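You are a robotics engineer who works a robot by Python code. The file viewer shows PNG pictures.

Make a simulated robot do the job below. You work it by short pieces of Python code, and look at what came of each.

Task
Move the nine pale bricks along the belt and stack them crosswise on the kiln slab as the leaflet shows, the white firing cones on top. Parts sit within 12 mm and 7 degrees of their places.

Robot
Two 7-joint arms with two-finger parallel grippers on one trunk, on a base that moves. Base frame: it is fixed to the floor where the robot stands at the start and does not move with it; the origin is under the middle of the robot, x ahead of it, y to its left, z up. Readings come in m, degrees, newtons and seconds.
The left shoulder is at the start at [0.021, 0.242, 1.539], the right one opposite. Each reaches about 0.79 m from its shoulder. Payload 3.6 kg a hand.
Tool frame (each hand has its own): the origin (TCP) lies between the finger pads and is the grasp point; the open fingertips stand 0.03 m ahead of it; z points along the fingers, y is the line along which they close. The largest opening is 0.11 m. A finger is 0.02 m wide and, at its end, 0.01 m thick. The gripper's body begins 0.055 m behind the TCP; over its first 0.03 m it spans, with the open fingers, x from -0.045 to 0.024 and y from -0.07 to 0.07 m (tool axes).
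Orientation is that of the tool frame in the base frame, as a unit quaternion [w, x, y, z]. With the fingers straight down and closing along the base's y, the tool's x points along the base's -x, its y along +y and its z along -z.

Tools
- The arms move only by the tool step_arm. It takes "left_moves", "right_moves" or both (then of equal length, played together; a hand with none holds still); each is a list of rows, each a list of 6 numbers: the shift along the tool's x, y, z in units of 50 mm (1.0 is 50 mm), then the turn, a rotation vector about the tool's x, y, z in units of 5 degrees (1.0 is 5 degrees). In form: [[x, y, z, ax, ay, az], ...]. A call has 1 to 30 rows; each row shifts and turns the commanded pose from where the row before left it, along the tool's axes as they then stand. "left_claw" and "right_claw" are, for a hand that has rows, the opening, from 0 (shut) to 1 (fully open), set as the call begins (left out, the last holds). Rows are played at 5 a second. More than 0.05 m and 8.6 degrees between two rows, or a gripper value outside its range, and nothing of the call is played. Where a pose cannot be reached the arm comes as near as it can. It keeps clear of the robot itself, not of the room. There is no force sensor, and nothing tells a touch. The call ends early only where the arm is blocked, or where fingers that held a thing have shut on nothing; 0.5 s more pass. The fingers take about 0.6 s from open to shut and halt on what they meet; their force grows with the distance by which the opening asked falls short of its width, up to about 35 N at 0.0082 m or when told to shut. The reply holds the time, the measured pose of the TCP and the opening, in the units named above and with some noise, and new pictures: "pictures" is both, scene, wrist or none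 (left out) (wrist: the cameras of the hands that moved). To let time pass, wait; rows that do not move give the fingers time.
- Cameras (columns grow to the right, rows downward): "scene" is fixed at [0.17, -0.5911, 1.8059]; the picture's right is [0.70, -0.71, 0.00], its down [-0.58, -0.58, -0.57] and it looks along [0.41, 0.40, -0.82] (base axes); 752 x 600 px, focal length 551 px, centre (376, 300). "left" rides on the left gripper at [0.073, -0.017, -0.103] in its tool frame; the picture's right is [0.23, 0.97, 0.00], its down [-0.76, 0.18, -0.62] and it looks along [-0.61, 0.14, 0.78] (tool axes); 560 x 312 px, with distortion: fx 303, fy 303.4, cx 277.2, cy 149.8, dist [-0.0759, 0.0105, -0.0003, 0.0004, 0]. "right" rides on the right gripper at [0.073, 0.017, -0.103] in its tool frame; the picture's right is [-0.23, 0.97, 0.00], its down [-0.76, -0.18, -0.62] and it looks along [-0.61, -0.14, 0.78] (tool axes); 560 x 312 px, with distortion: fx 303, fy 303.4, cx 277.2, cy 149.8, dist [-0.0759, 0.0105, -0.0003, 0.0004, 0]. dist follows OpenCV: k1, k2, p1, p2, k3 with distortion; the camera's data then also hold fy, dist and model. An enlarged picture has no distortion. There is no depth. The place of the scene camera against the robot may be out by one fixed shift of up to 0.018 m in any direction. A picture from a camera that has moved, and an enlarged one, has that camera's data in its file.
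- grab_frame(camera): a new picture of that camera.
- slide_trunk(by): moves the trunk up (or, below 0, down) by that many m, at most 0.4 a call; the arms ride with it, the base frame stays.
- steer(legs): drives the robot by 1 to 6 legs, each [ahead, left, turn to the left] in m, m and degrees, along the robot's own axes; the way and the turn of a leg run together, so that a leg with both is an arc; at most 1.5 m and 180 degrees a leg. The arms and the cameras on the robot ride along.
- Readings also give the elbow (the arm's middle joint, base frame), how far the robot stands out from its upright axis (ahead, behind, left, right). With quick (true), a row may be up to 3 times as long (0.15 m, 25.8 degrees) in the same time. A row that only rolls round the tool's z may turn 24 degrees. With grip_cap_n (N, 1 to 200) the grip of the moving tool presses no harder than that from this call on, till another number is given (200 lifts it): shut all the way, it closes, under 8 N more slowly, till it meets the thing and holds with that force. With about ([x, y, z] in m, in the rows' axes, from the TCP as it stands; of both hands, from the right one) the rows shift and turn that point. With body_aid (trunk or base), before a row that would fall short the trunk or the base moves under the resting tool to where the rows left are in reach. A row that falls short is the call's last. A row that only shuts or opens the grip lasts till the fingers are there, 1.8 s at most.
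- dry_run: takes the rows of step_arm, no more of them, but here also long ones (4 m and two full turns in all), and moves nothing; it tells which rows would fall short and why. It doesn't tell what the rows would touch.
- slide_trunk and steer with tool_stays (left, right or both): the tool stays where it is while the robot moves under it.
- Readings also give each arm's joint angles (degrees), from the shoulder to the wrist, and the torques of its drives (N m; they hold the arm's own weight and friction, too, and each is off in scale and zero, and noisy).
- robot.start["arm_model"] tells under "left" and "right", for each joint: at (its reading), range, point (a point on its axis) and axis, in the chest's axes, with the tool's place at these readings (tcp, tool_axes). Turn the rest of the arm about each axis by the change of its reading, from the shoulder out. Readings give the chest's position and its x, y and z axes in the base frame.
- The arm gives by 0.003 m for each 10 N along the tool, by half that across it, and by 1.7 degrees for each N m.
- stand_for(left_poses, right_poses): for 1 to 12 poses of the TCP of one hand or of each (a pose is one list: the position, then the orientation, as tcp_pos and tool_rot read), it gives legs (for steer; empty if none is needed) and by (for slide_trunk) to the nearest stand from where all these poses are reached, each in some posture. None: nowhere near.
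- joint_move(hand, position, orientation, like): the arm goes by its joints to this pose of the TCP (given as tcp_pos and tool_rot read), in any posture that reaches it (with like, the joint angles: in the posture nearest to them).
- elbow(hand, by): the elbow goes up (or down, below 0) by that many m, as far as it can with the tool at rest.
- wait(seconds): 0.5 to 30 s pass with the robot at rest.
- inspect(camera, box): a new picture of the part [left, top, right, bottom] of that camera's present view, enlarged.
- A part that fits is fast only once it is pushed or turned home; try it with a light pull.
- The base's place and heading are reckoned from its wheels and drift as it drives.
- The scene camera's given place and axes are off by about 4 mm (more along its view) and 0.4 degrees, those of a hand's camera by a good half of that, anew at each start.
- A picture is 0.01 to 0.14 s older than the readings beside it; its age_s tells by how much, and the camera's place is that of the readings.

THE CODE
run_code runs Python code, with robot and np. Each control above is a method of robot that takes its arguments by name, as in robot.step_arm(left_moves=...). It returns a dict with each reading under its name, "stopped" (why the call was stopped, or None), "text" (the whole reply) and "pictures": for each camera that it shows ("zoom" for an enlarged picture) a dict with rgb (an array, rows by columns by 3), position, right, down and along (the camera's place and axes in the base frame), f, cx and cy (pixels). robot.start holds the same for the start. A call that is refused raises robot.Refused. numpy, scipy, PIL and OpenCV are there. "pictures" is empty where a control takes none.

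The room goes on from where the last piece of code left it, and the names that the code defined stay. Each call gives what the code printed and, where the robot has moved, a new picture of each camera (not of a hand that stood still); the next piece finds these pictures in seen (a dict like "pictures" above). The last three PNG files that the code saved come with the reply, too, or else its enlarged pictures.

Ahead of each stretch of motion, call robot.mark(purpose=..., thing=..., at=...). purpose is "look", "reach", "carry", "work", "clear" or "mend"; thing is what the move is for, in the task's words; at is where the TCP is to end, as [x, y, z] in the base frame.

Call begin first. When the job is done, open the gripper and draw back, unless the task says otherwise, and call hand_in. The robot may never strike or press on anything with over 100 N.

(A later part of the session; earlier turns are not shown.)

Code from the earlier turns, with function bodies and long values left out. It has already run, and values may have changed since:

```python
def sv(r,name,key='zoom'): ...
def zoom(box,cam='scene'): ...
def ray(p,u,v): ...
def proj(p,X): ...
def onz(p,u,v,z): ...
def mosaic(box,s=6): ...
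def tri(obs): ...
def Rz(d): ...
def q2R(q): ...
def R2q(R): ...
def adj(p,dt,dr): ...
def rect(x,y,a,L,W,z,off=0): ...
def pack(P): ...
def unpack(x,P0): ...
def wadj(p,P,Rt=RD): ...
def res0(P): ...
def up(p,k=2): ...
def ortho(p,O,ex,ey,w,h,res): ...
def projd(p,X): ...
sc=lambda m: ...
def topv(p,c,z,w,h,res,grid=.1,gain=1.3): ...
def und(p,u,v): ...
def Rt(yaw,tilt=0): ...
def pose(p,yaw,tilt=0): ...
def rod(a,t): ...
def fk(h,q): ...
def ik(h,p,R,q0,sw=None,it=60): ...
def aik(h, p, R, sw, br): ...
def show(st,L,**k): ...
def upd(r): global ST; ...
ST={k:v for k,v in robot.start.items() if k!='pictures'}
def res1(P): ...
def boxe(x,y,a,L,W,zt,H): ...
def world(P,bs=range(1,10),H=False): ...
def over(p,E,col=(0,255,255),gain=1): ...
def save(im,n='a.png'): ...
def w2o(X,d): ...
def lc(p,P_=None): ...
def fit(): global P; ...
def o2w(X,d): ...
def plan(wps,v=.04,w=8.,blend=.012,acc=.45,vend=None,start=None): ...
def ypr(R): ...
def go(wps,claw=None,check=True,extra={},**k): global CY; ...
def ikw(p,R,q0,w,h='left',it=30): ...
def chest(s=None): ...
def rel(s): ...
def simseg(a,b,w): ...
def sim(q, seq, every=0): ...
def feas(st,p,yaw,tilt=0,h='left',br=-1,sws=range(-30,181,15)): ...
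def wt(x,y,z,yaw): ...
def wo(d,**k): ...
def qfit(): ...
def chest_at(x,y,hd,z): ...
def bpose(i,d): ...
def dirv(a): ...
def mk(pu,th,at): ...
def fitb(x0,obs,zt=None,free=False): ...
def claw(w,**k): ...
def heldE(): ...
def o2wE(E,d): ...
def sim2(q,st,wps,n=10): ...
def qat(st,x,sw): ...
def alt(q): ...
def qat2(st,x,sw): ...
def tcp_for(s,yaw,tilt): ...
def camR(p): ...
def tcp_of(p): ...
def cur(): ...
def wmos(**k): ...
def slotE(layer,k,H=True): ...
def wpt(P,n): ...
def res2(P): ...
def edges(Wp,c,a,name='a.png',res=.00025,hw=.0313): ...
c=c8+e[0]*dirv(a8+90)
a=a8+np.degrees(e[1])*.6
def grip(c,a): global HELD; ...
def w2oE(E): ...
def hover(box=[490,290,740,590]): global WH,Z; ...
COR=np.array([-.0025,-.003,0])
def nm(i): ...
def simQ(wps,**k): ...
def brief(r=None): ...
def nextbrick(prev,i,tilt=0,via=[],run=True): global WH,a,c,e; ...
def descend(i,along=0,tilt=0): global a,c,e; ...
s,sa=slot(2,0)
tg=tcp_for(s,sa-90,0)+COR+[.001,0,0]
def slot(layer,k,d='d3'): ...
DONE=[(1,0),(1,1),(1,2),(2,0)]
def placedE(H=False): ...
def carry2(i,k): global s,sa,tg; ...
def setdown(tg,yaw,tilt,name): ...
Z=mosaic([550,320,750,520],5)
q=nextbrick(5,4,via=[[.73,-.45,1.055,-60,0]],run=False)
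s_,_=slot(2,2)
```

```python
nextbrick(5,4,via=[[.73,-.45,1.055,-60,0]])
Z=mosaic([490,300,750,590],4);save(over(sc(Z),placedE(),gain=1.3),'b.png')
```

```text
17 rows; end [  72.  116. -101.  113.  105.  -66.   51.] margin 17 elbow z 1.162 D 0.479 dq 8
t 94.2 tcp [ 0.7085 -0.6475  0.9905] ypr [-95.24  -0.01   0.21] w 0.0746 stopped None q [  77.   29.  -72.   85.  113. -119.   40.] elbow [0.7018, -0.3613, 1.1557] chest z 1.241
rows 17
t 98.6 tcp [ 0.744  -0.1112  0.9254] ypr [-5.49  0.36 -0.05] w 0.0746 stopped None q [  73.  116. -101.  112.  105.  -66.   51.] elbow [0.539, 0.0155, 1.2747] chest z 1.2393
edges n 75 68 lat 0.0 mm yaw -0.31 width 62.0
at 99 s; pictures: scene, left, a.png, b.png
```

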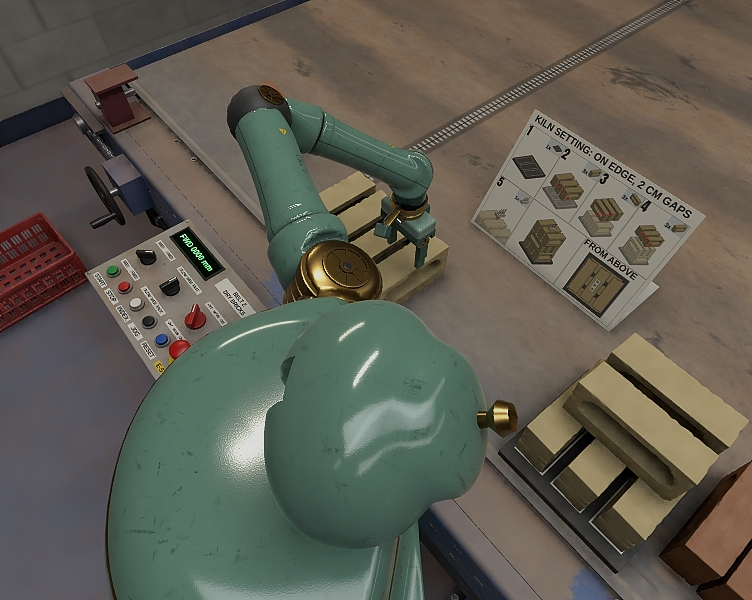

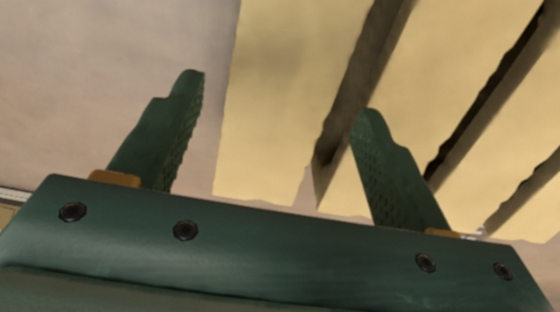

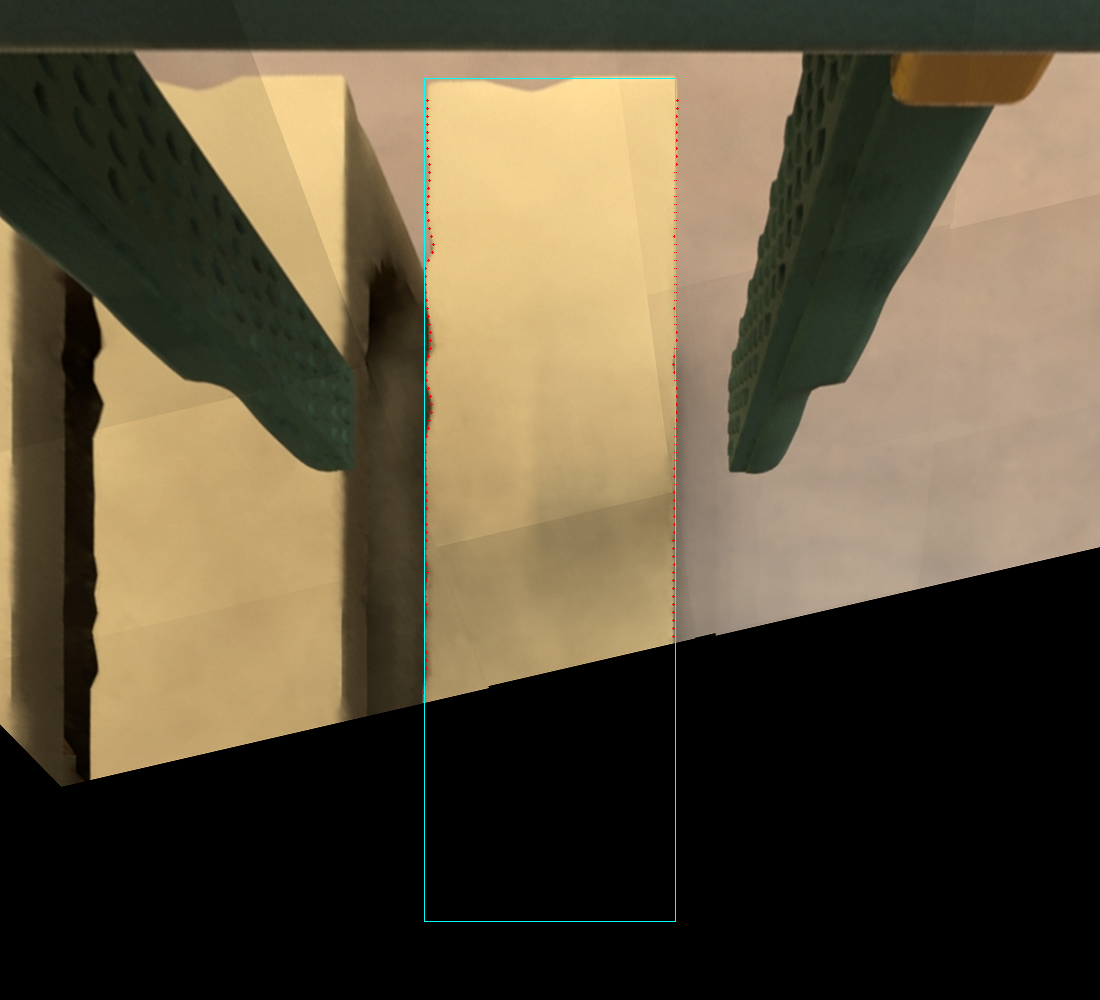

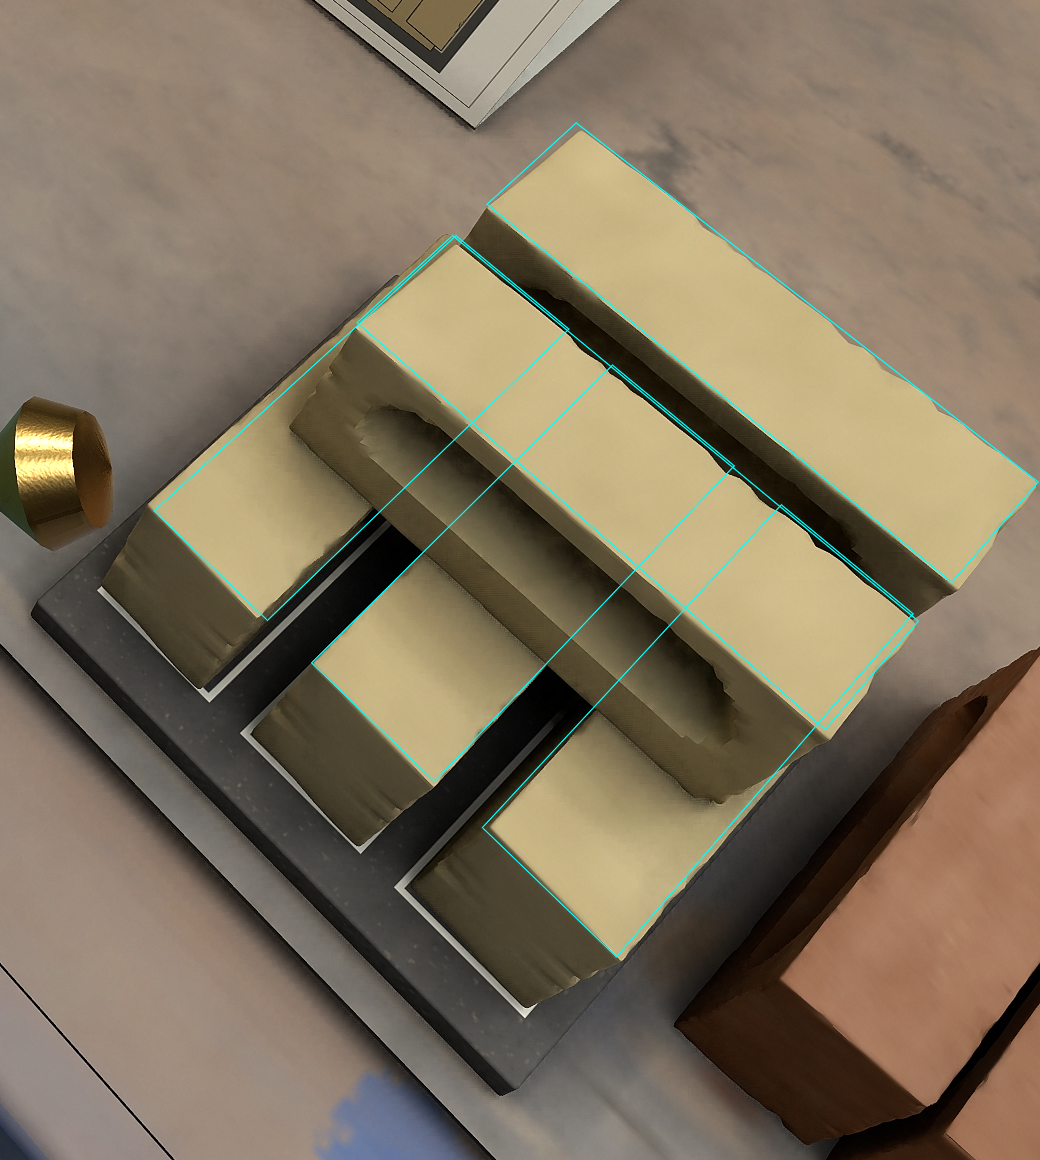

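```python
descend(4,0)
s,sa=slot(2,2);U,V=dirv(sa),dirv(sa+90);p,R=cur();t_=s+[0,0,.003]
def route6(t_,p): return [[p[0],p[1]-.003,.895,a,0],[p[0],p[1]-.07,.93,a-8,0],[.715,-.33,1.0,sa-70,0],[*(t_+.235*V-.004*U+[0,0,.03]),sa-90,0],[*(t_+.19*V-.01*U+[0,0,.032]),sa-90,0],[*(t_-.004*U+[0,0,.042]),sa-90,0]]
simQ(route6(t_,p),v=.045,w=8.5);rows,Q=plan(route6(t_,p),v=.045,w=8.5);print(robot.dry_run(left_moves=rows)['text']);print(np.c_[(Q[:,:3]-t_)@Rz(sa),Q[:,3]-sa][-12:])
```

```text
rows 6
t 100.3 tcp [ 0.7415 -0.1084  0.8704] ypr [-5.5  -0.23  0.46] w 0.0746 stopped None q [  75.  109. -112.  107.   98.  -56.   51.] elbow [0.5614, 0.0079, 1.2587] chest z 1.2412
edges n 38 24 lat 1.5 mm yaw -0.39 width 61.9
tcp-brick [-0.0003  0.0007  0.003 ]
19 rows; end [  90.   30.  -85.  103.  123. -114.   56.] margin 6 elbow z 1.211 D 0.421 dq 10
every row is in reach
[[  0.0629   0.3642  -0.0146 -49.7359]
 [  0.0612   0.3433  -0.005  -58.1908]
 [  0.0593   0.3222   0.0046 -66.6456]
 [  0.0428   0.2938   0.0139 -75.1005]
 [  0.0162   0.2604   0.023  -83.5554]
 [ -0.0052   0.2227   0.0304 -89.8224]
 [ -0.0095   0.1783   0.0326 -90.    ]
 [ -0.0082   0.1336   0.035  -90.    ]
 [ -0.0068   0.0889   0.0373 -90.    ]
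 [ -0.0054   0.0442   0.0397 -90.    ]
 [ -0.0044   0.0121   0.0414 -90.    ]
 [ -0.004    0.       0.042  -90.    ]]
at 100 s; pictures: scene, left, a.png, b.png
```

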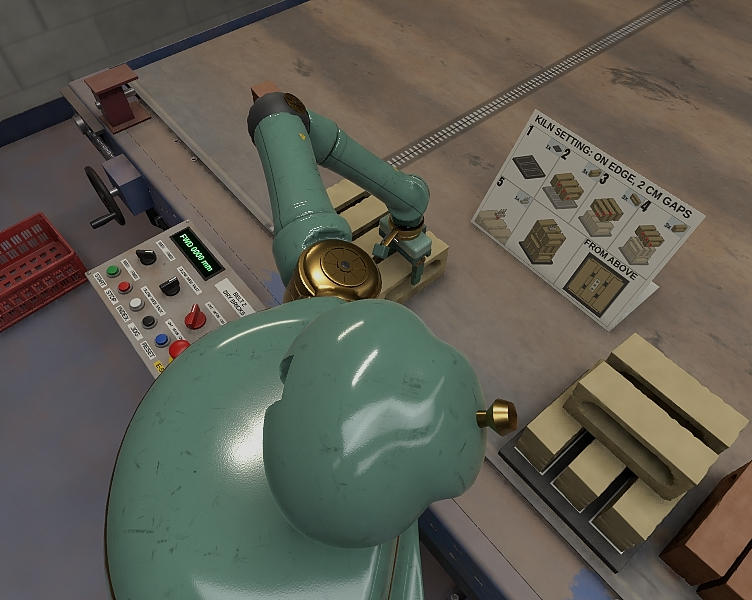

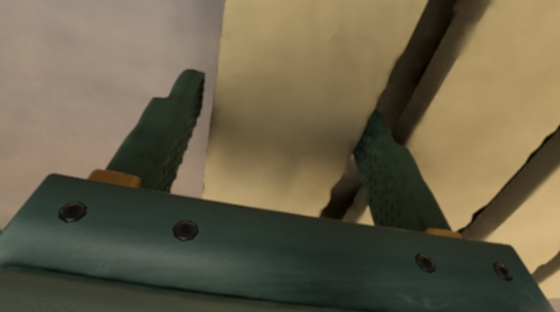

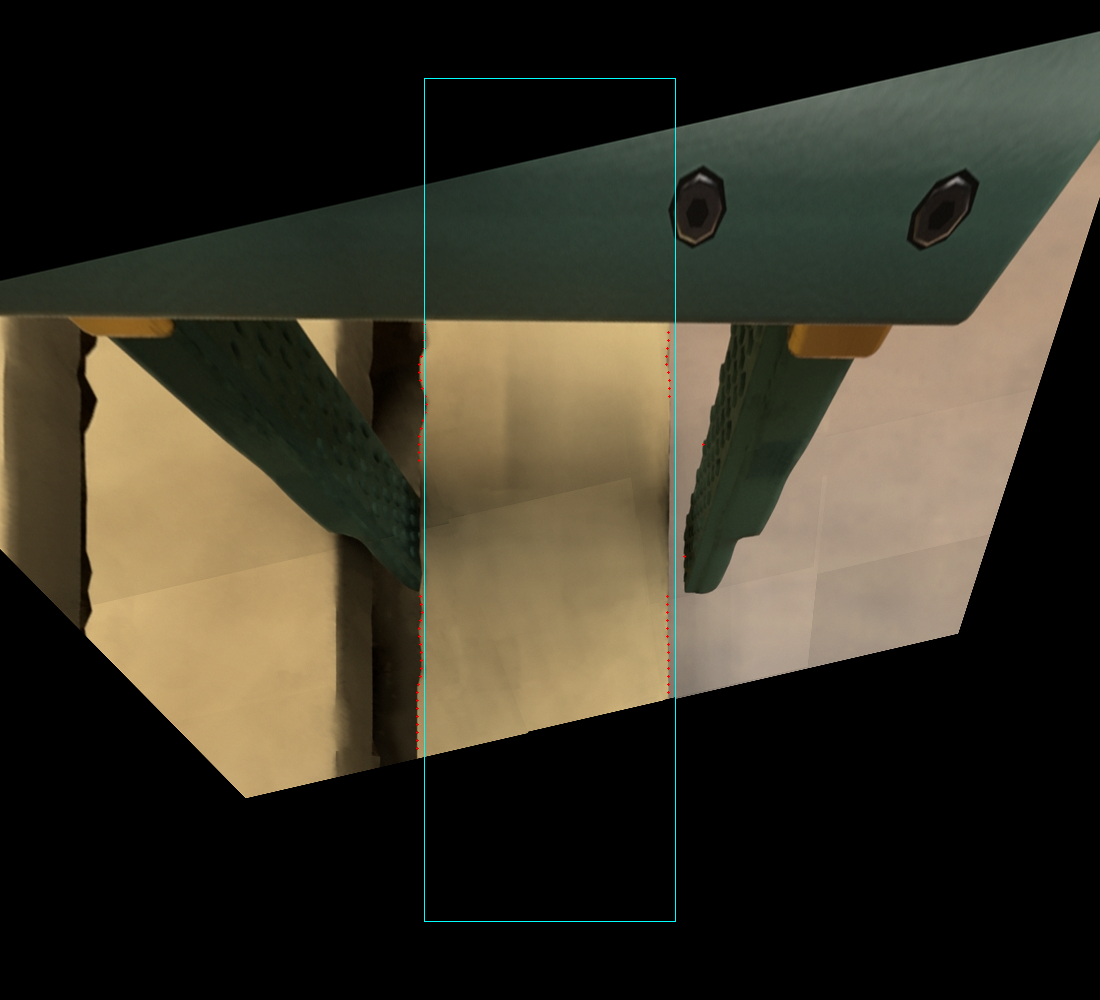

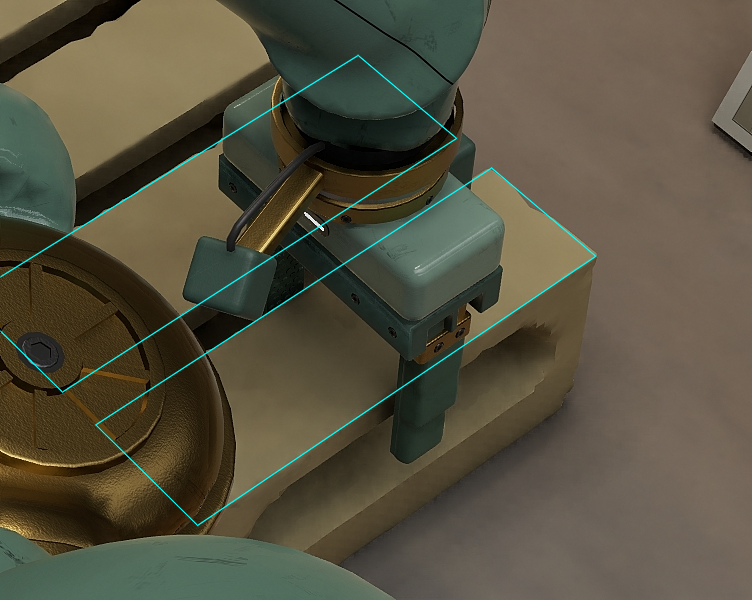

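```python
grip(c,a)
tg=tcp_for(s,sa-90,0)+COR+[0,.0015,0]
w=route6(tg,cur()[0]);w[3][:3]=tg+.242*V-.002*U+[0,0,.031]
mk('carry',nm(4),tg)
go(w,v=.04,w=8.5);hover([490,310,750,590])
```

```text
t 101.2 tcp [ 0.7406 -0.1074  0.8687] ypr [-5.52 -0.51  0.17] w 0.0638 stopped None q [  75.  109. -112.  107.   99.  -56.   50.] elbow [0.5619, 0.006, 1.2566] chest z 1.2412
held [-0.0013  0.      0.0012]
rows 21
t 106.6 tcp [ 0.6206 -0.6371  1.0348] ypr [-95.28   0.14   0.14] w 0.0638 stopped None q [  90.   30.  -85.  103.  123. -114.   57.] elbow [0.7112, -0.3652, 1.2117] chest z 1.2404
off [-0.0045 -0.0002  0.0449]
at 107 s; pictures: scene, left, a.png, b.png
```

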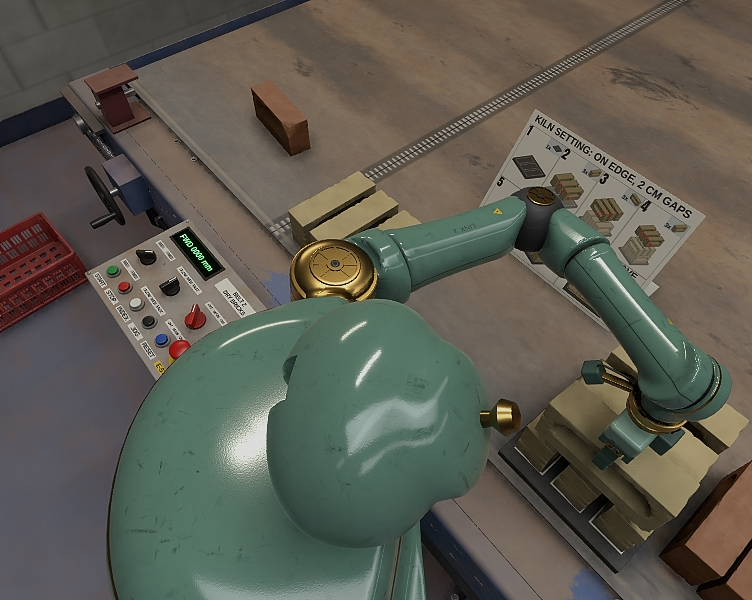

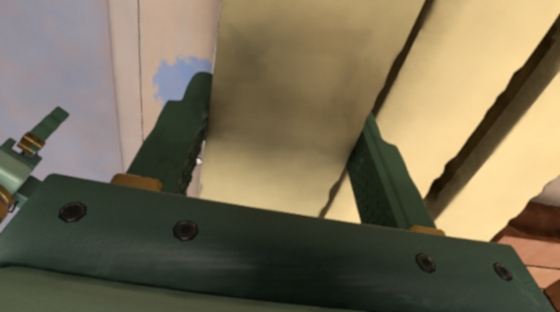

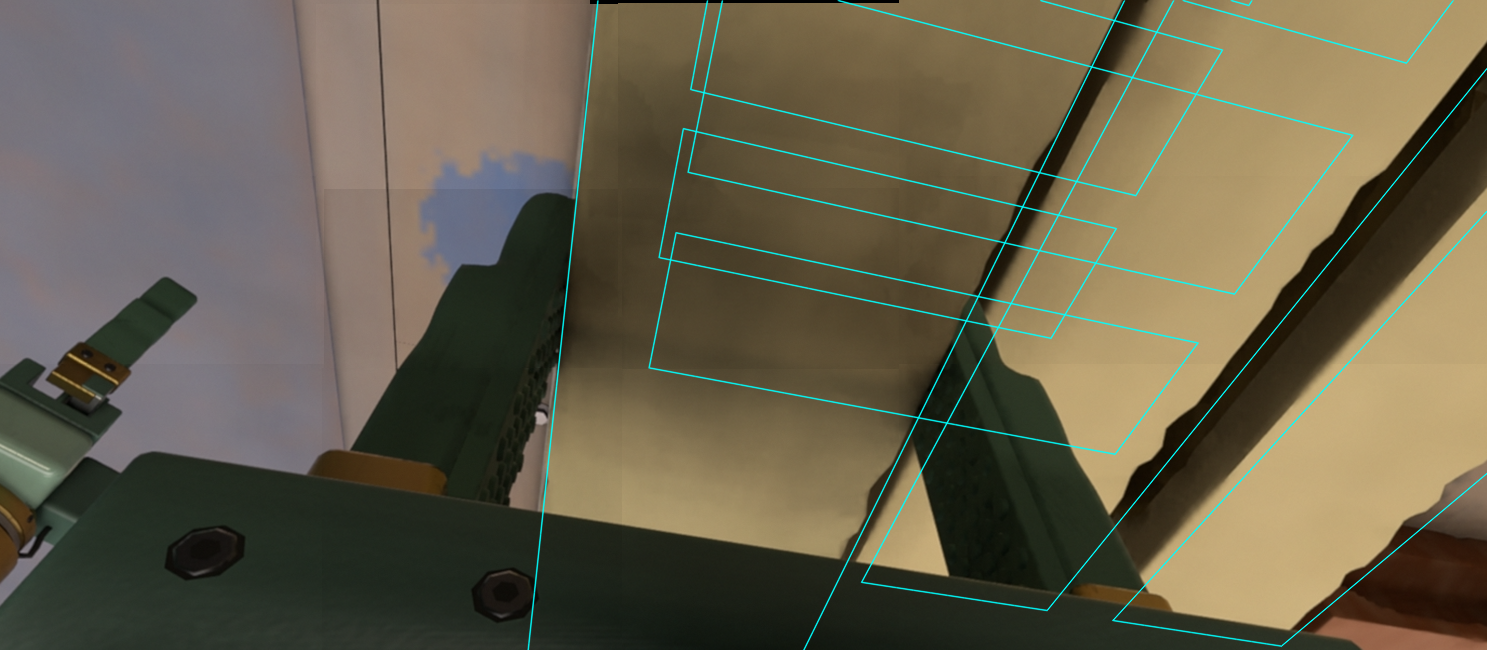

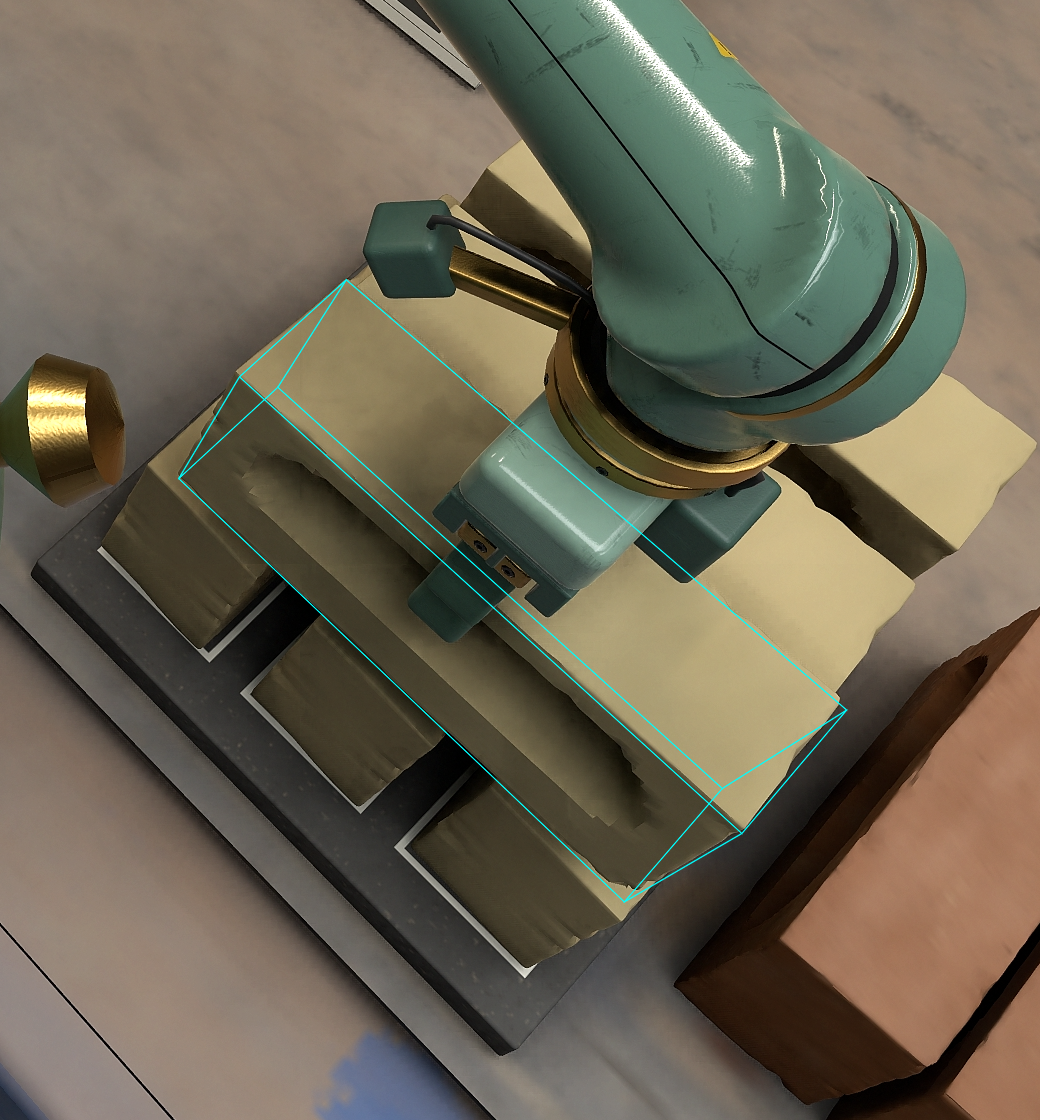

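```python
setdown(tg+[-.001,-.001,.0005],sa-90,0,nm(4));DONE.append((2,2))
Z=mosaic([510,350,730,570],5);save(over(sc(Z),slotE(2,2),gain=1.4),'b.png')
def route3(p,t_,tl,k):
    V=dirv(sa+90)
    w=[[p[0],p[1]-.003,.895,a,tl],[p[0]+.01,p[1]-.09,.96,a,tl]]
    if k==0: return w+[[.765,-.36,1.10,sa,tl],[*(t_+.12*V+[0,0,.045]),sa,tl],[*(t_+.004*V+[0,0,.045]),sa,tl]]
    return w+[[.77,-.35,1.09,sa,tl],[.735,-.46,1.135,sa,tl],[*(t_+.004*V*(k<2)+[0,0,.045 if k<2 else .035]),sa,tl]]
for tl in(0,12):
    q=nextbrick(4,3,tilt=tl,via=[[.73,-.45,1.06,-60,tl/2]],run=False)
    s_,_=slot(3,2);print(sim2(q,chest(),[[*(c+[0,0,.06]),a,tl],[*c,a,tl]]+route3(c,s_,tl,2)+[[*s_,sa,tl]]))
```

```text
rows 6
t 108.0 tcp [ 0.6237 -0.6387  0.99  ] ypr [-95.33  -0.18   0.14] w 0.0639 stopped None q [  84.   29.  -86.  101.  116. -110.   54.] elbow [0.7121, -0.3674, 1.1825] chest z 1.24
rest off [-0.0003 -0.0004 -0.0004] [19.14, 1.73, 12.09, 1.18, -0.43, 0.0, 0.01]
19 rows; end [  93.  123. -112.  100.  109.  -78.   36.] margin 17 elbow z 1.191 D 0.430 dq 8
(array([  93.8201,   13.375 ,  -76.8181,   62.8164,  125.9986, -124.8344,  128.9424]), 'm19 j2 121 ez1.22 dq12 D0.546')
19 rows; end [  91.  129. -113.  107.   98.  -61.   34.] margin 12 elbow z 1.191 D 0.424 dq 9
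(array([  91.1428,   13.872 ,  -74.361 ,   72.1842,  114.8455, -128.7567,  136.9264]), 'm15 j2 127 ez1.22 dq11 D0.523')
at 108 s; pictures: scene, left, b.png
```

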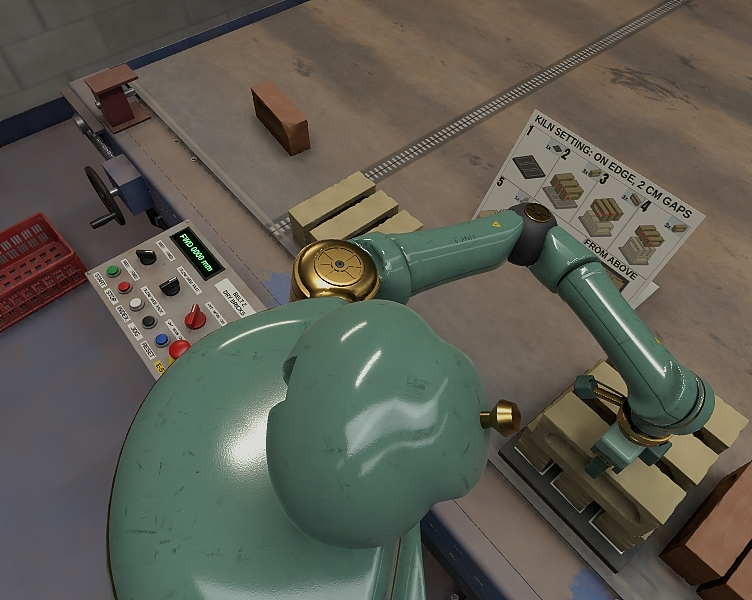

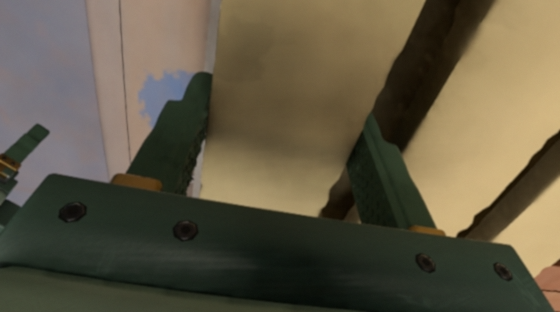

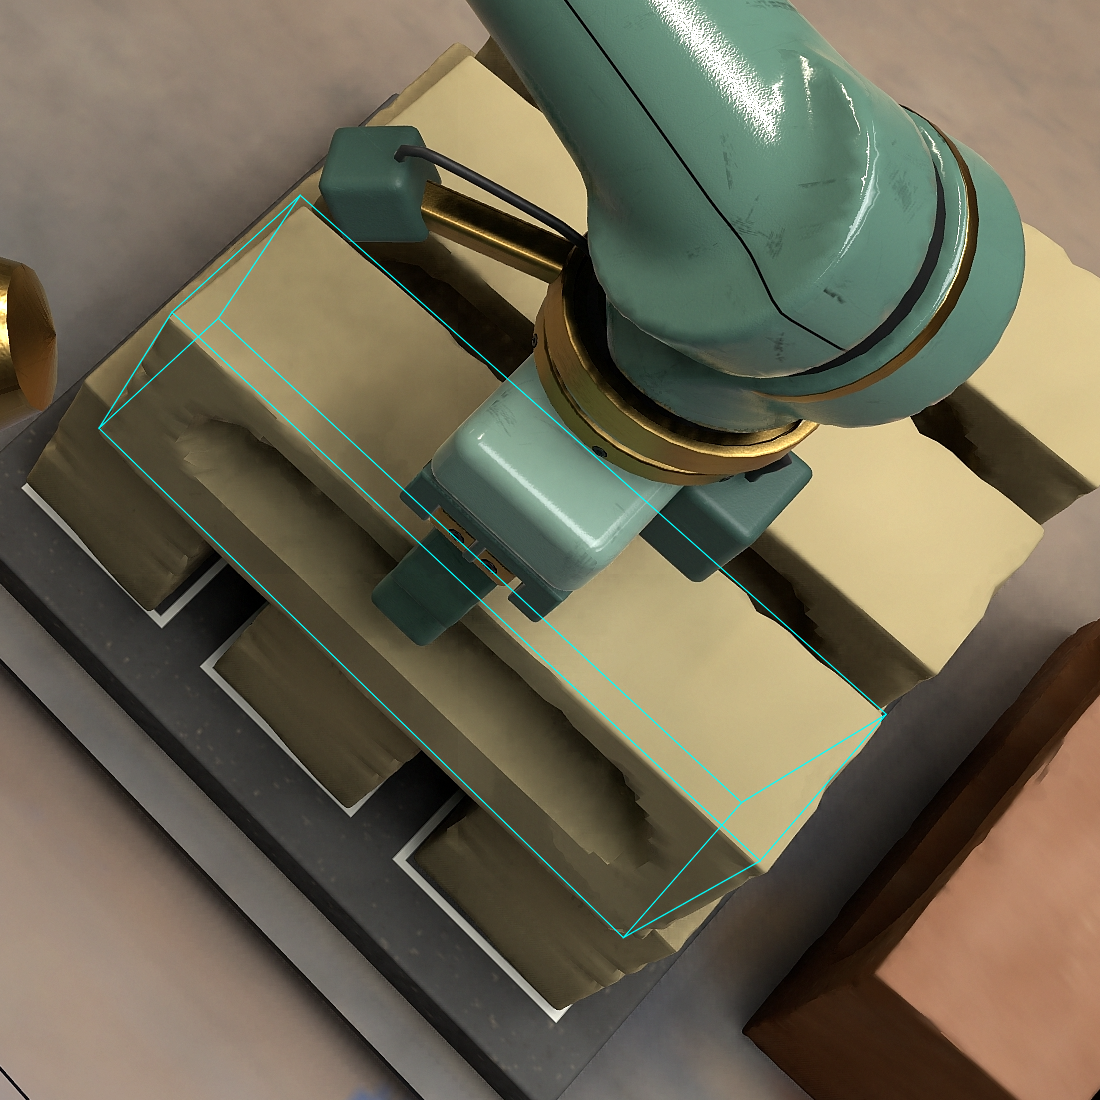

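```python
nextbrick(4,3,via=[[.73,-.45,1.06,-60,0]])
Z=mosaic([490,300,750,590],4);save(over(sc(Z),placedE(),gain=1.3),'b.png');ZL2=Z
```

```text
19 rows; end [  93.  123. -112.  100.  109.  -78.   36.] margin 17 elbow z 1.191 D 0.430 dq 8
t 109.3 tcp [ 0.6244 -0.6377  0.987 ] ypr [-95.33  -0.09   0.1 ] w 0.0745 stopped None q [  84.   29.  -86.  101.  115. -110.   53.] elbow [0.7077, -0.3644, 1.1811] chest z 1.2402
rows 19
t 114.3 tcp [ 0.7511 -0.0278  0.9254] ypr [-5.16  0.01 -0.42] w 0.0745 stopped None q [  94.  123. -112.  100.  109.  -78.   36.] elbow [0.4902, 0.0341, 1.2323] chest z 1.2406
edges n 76 69 lat 1.8 mm yaw -0.41 width 62.4
at 114 s; pictures: scene, left, a.png, b.png
```

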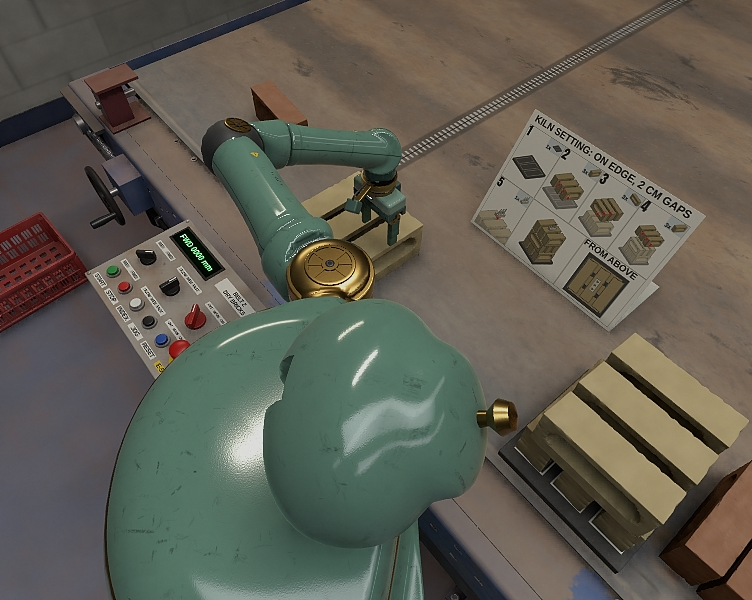

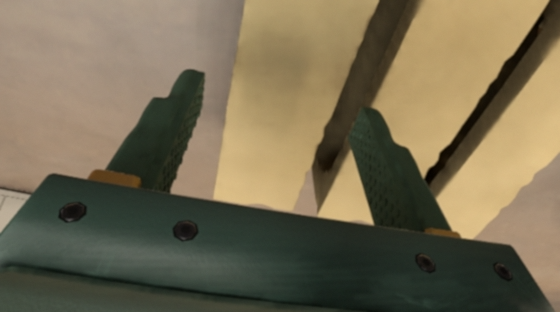

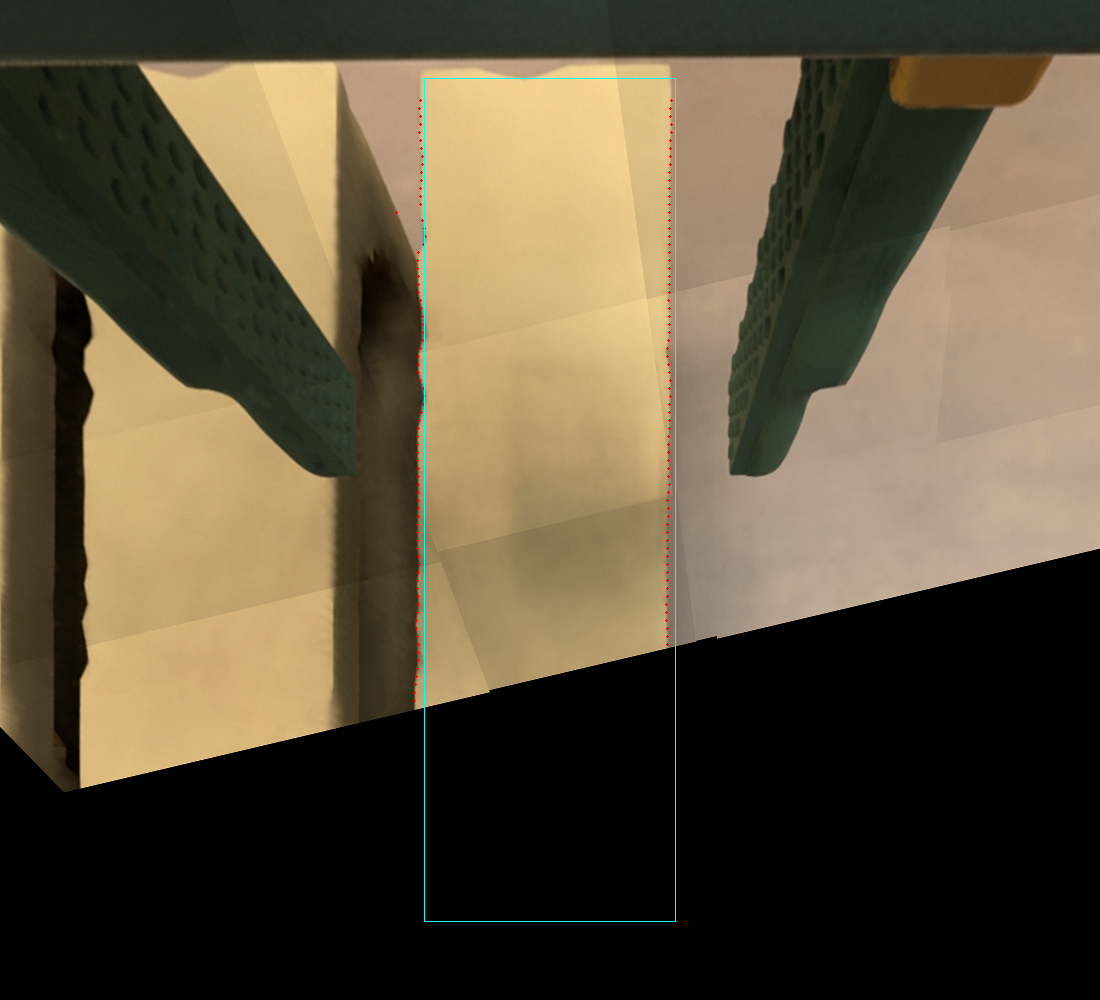

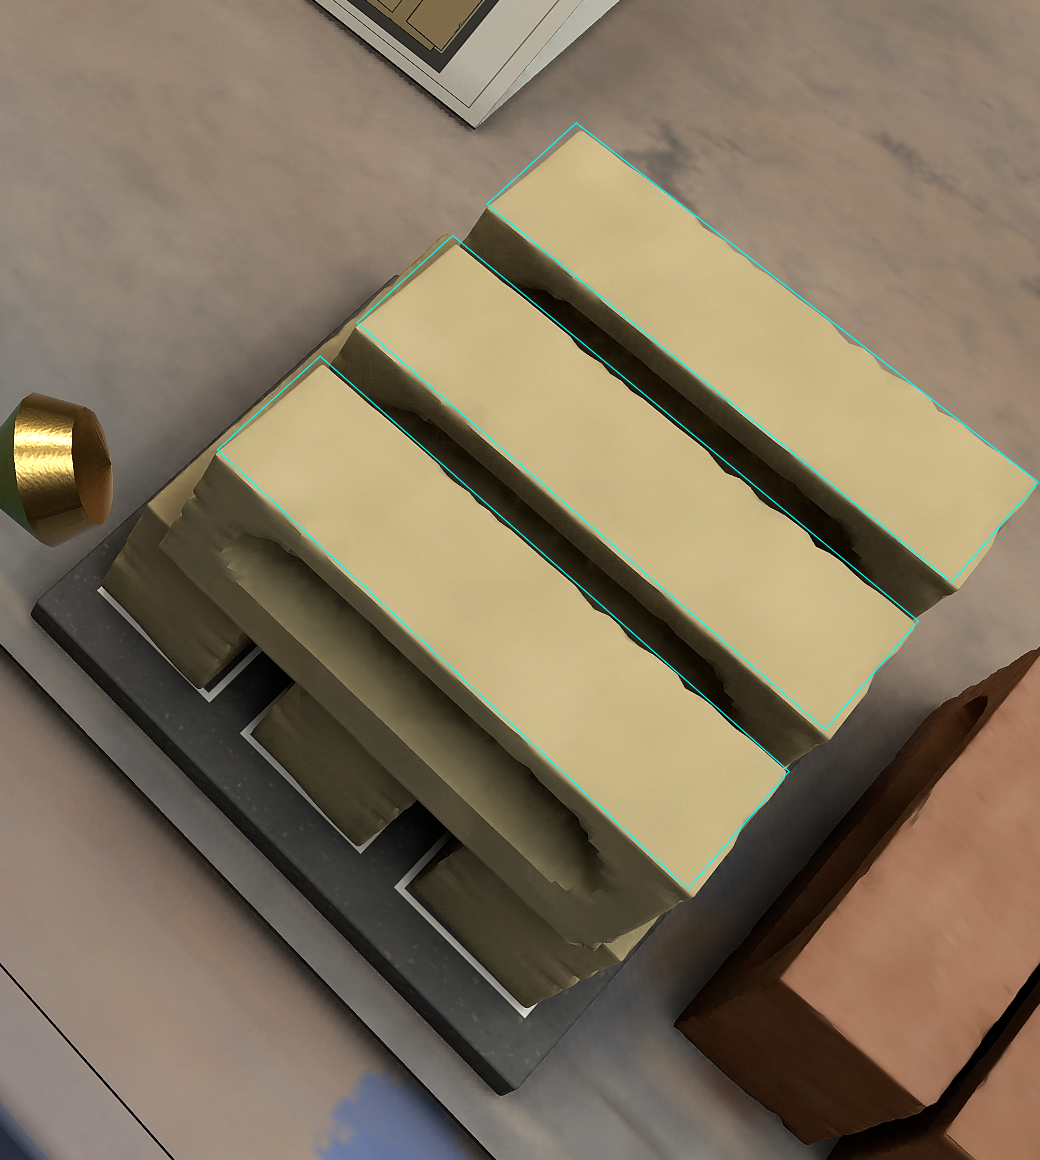

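```python
descend(3,.002)
```

```text
rows 6
t 115.8 tcp [ 0.7498 -0.0239  0.8702] ypr [-5.21  0.2   0.02] w 0.0745 stopped None q [ 100.  119. -125.   94.  104.  -68.   33.] elbow [0.5093, 0.0283, 1.2119] chest z 1.2401
edges n 40 26 lat -0.4 mm yaw -0.56 width 62.6
tcp-brick [-0.0019  0.0004  0.0027]
at 116 s; pictures: scene, left, a.png, b.png
```

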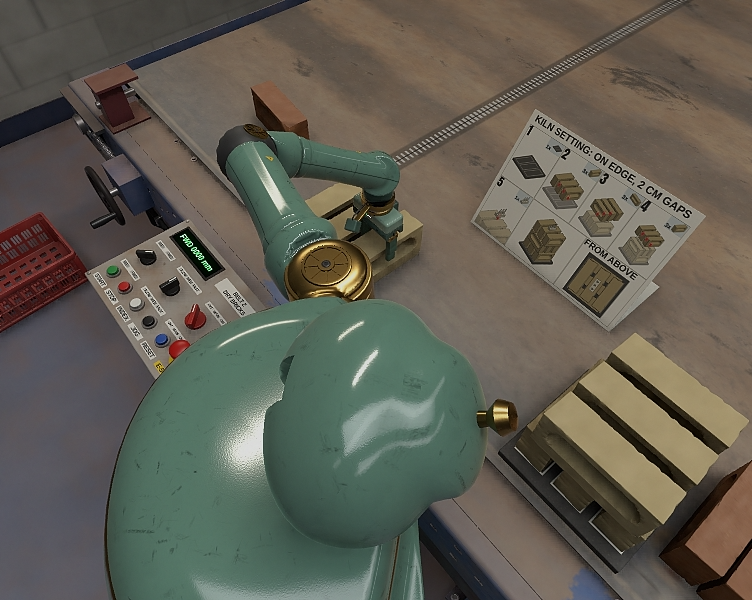

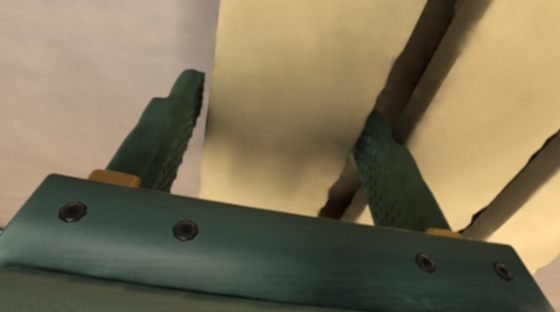

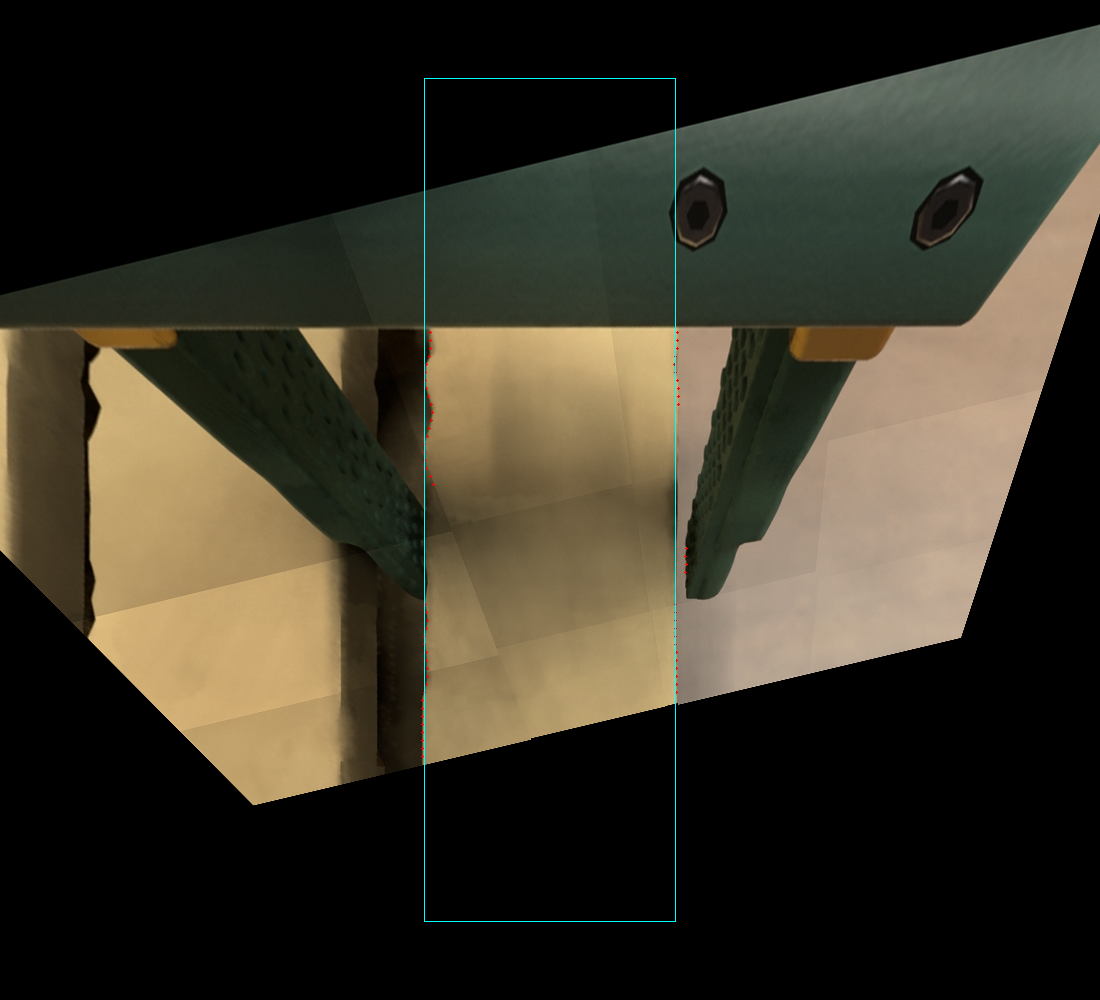

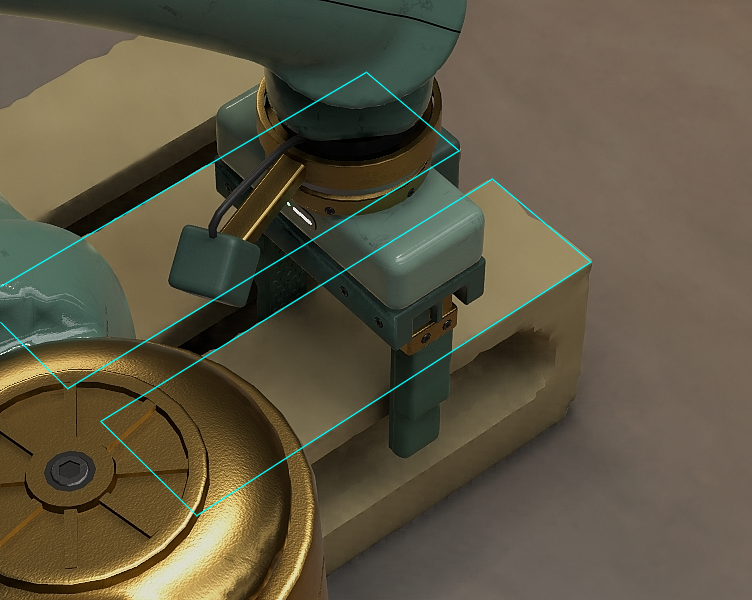

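```python
def carry3(i,k):
    global s,sa,tg
    s,sa=slot(3,k);tg=tcp_for(s,sa,0)+COR+[.001,-.0005,0];tg[2]=s[2]+.002
    w=route3(cur()[0],tg,0,k)
    q,m,ez=simQ(w,v=.045,w=8.5);assert m>5
    mk('carry',nm(i),tg)
    go(w,v=.045,w=8.5,vend=.3);hover([520,290,750,590])
grip(c,a);carry3(3,2)
```

```text
t 116.8 tcp [ 0.7492 -0.0243  0.8693] ypr [-5.26  0.06  0.12] w 0.064 stopped None q [  99.  119. -125.   94.  104.  -68.   33.] elbow [0.5138, 0.0282, 1.2169] chest z 1.2401
held [-0.0024  0.      0.0019]
20 rows; end [  98.   12.  -78.   60.  131. -128.  130.] margin 20 elbow z 1.218 D 0.549 dq 11
rows 21
t 122.2 tcp [ 0.699  -0.7338  1.1261] ypr [-5.46 -0.14  0.07] w 0.064 stopped None q [  99.   12.  -80.   61.  132. -126.  130.] elbow [0.671, -0.4502, 1.2636] chest z 1.2406
off [-0.0015 -0.0006  0.0335]
at 122 s; pictures: scene, left, a.png, b.png
```

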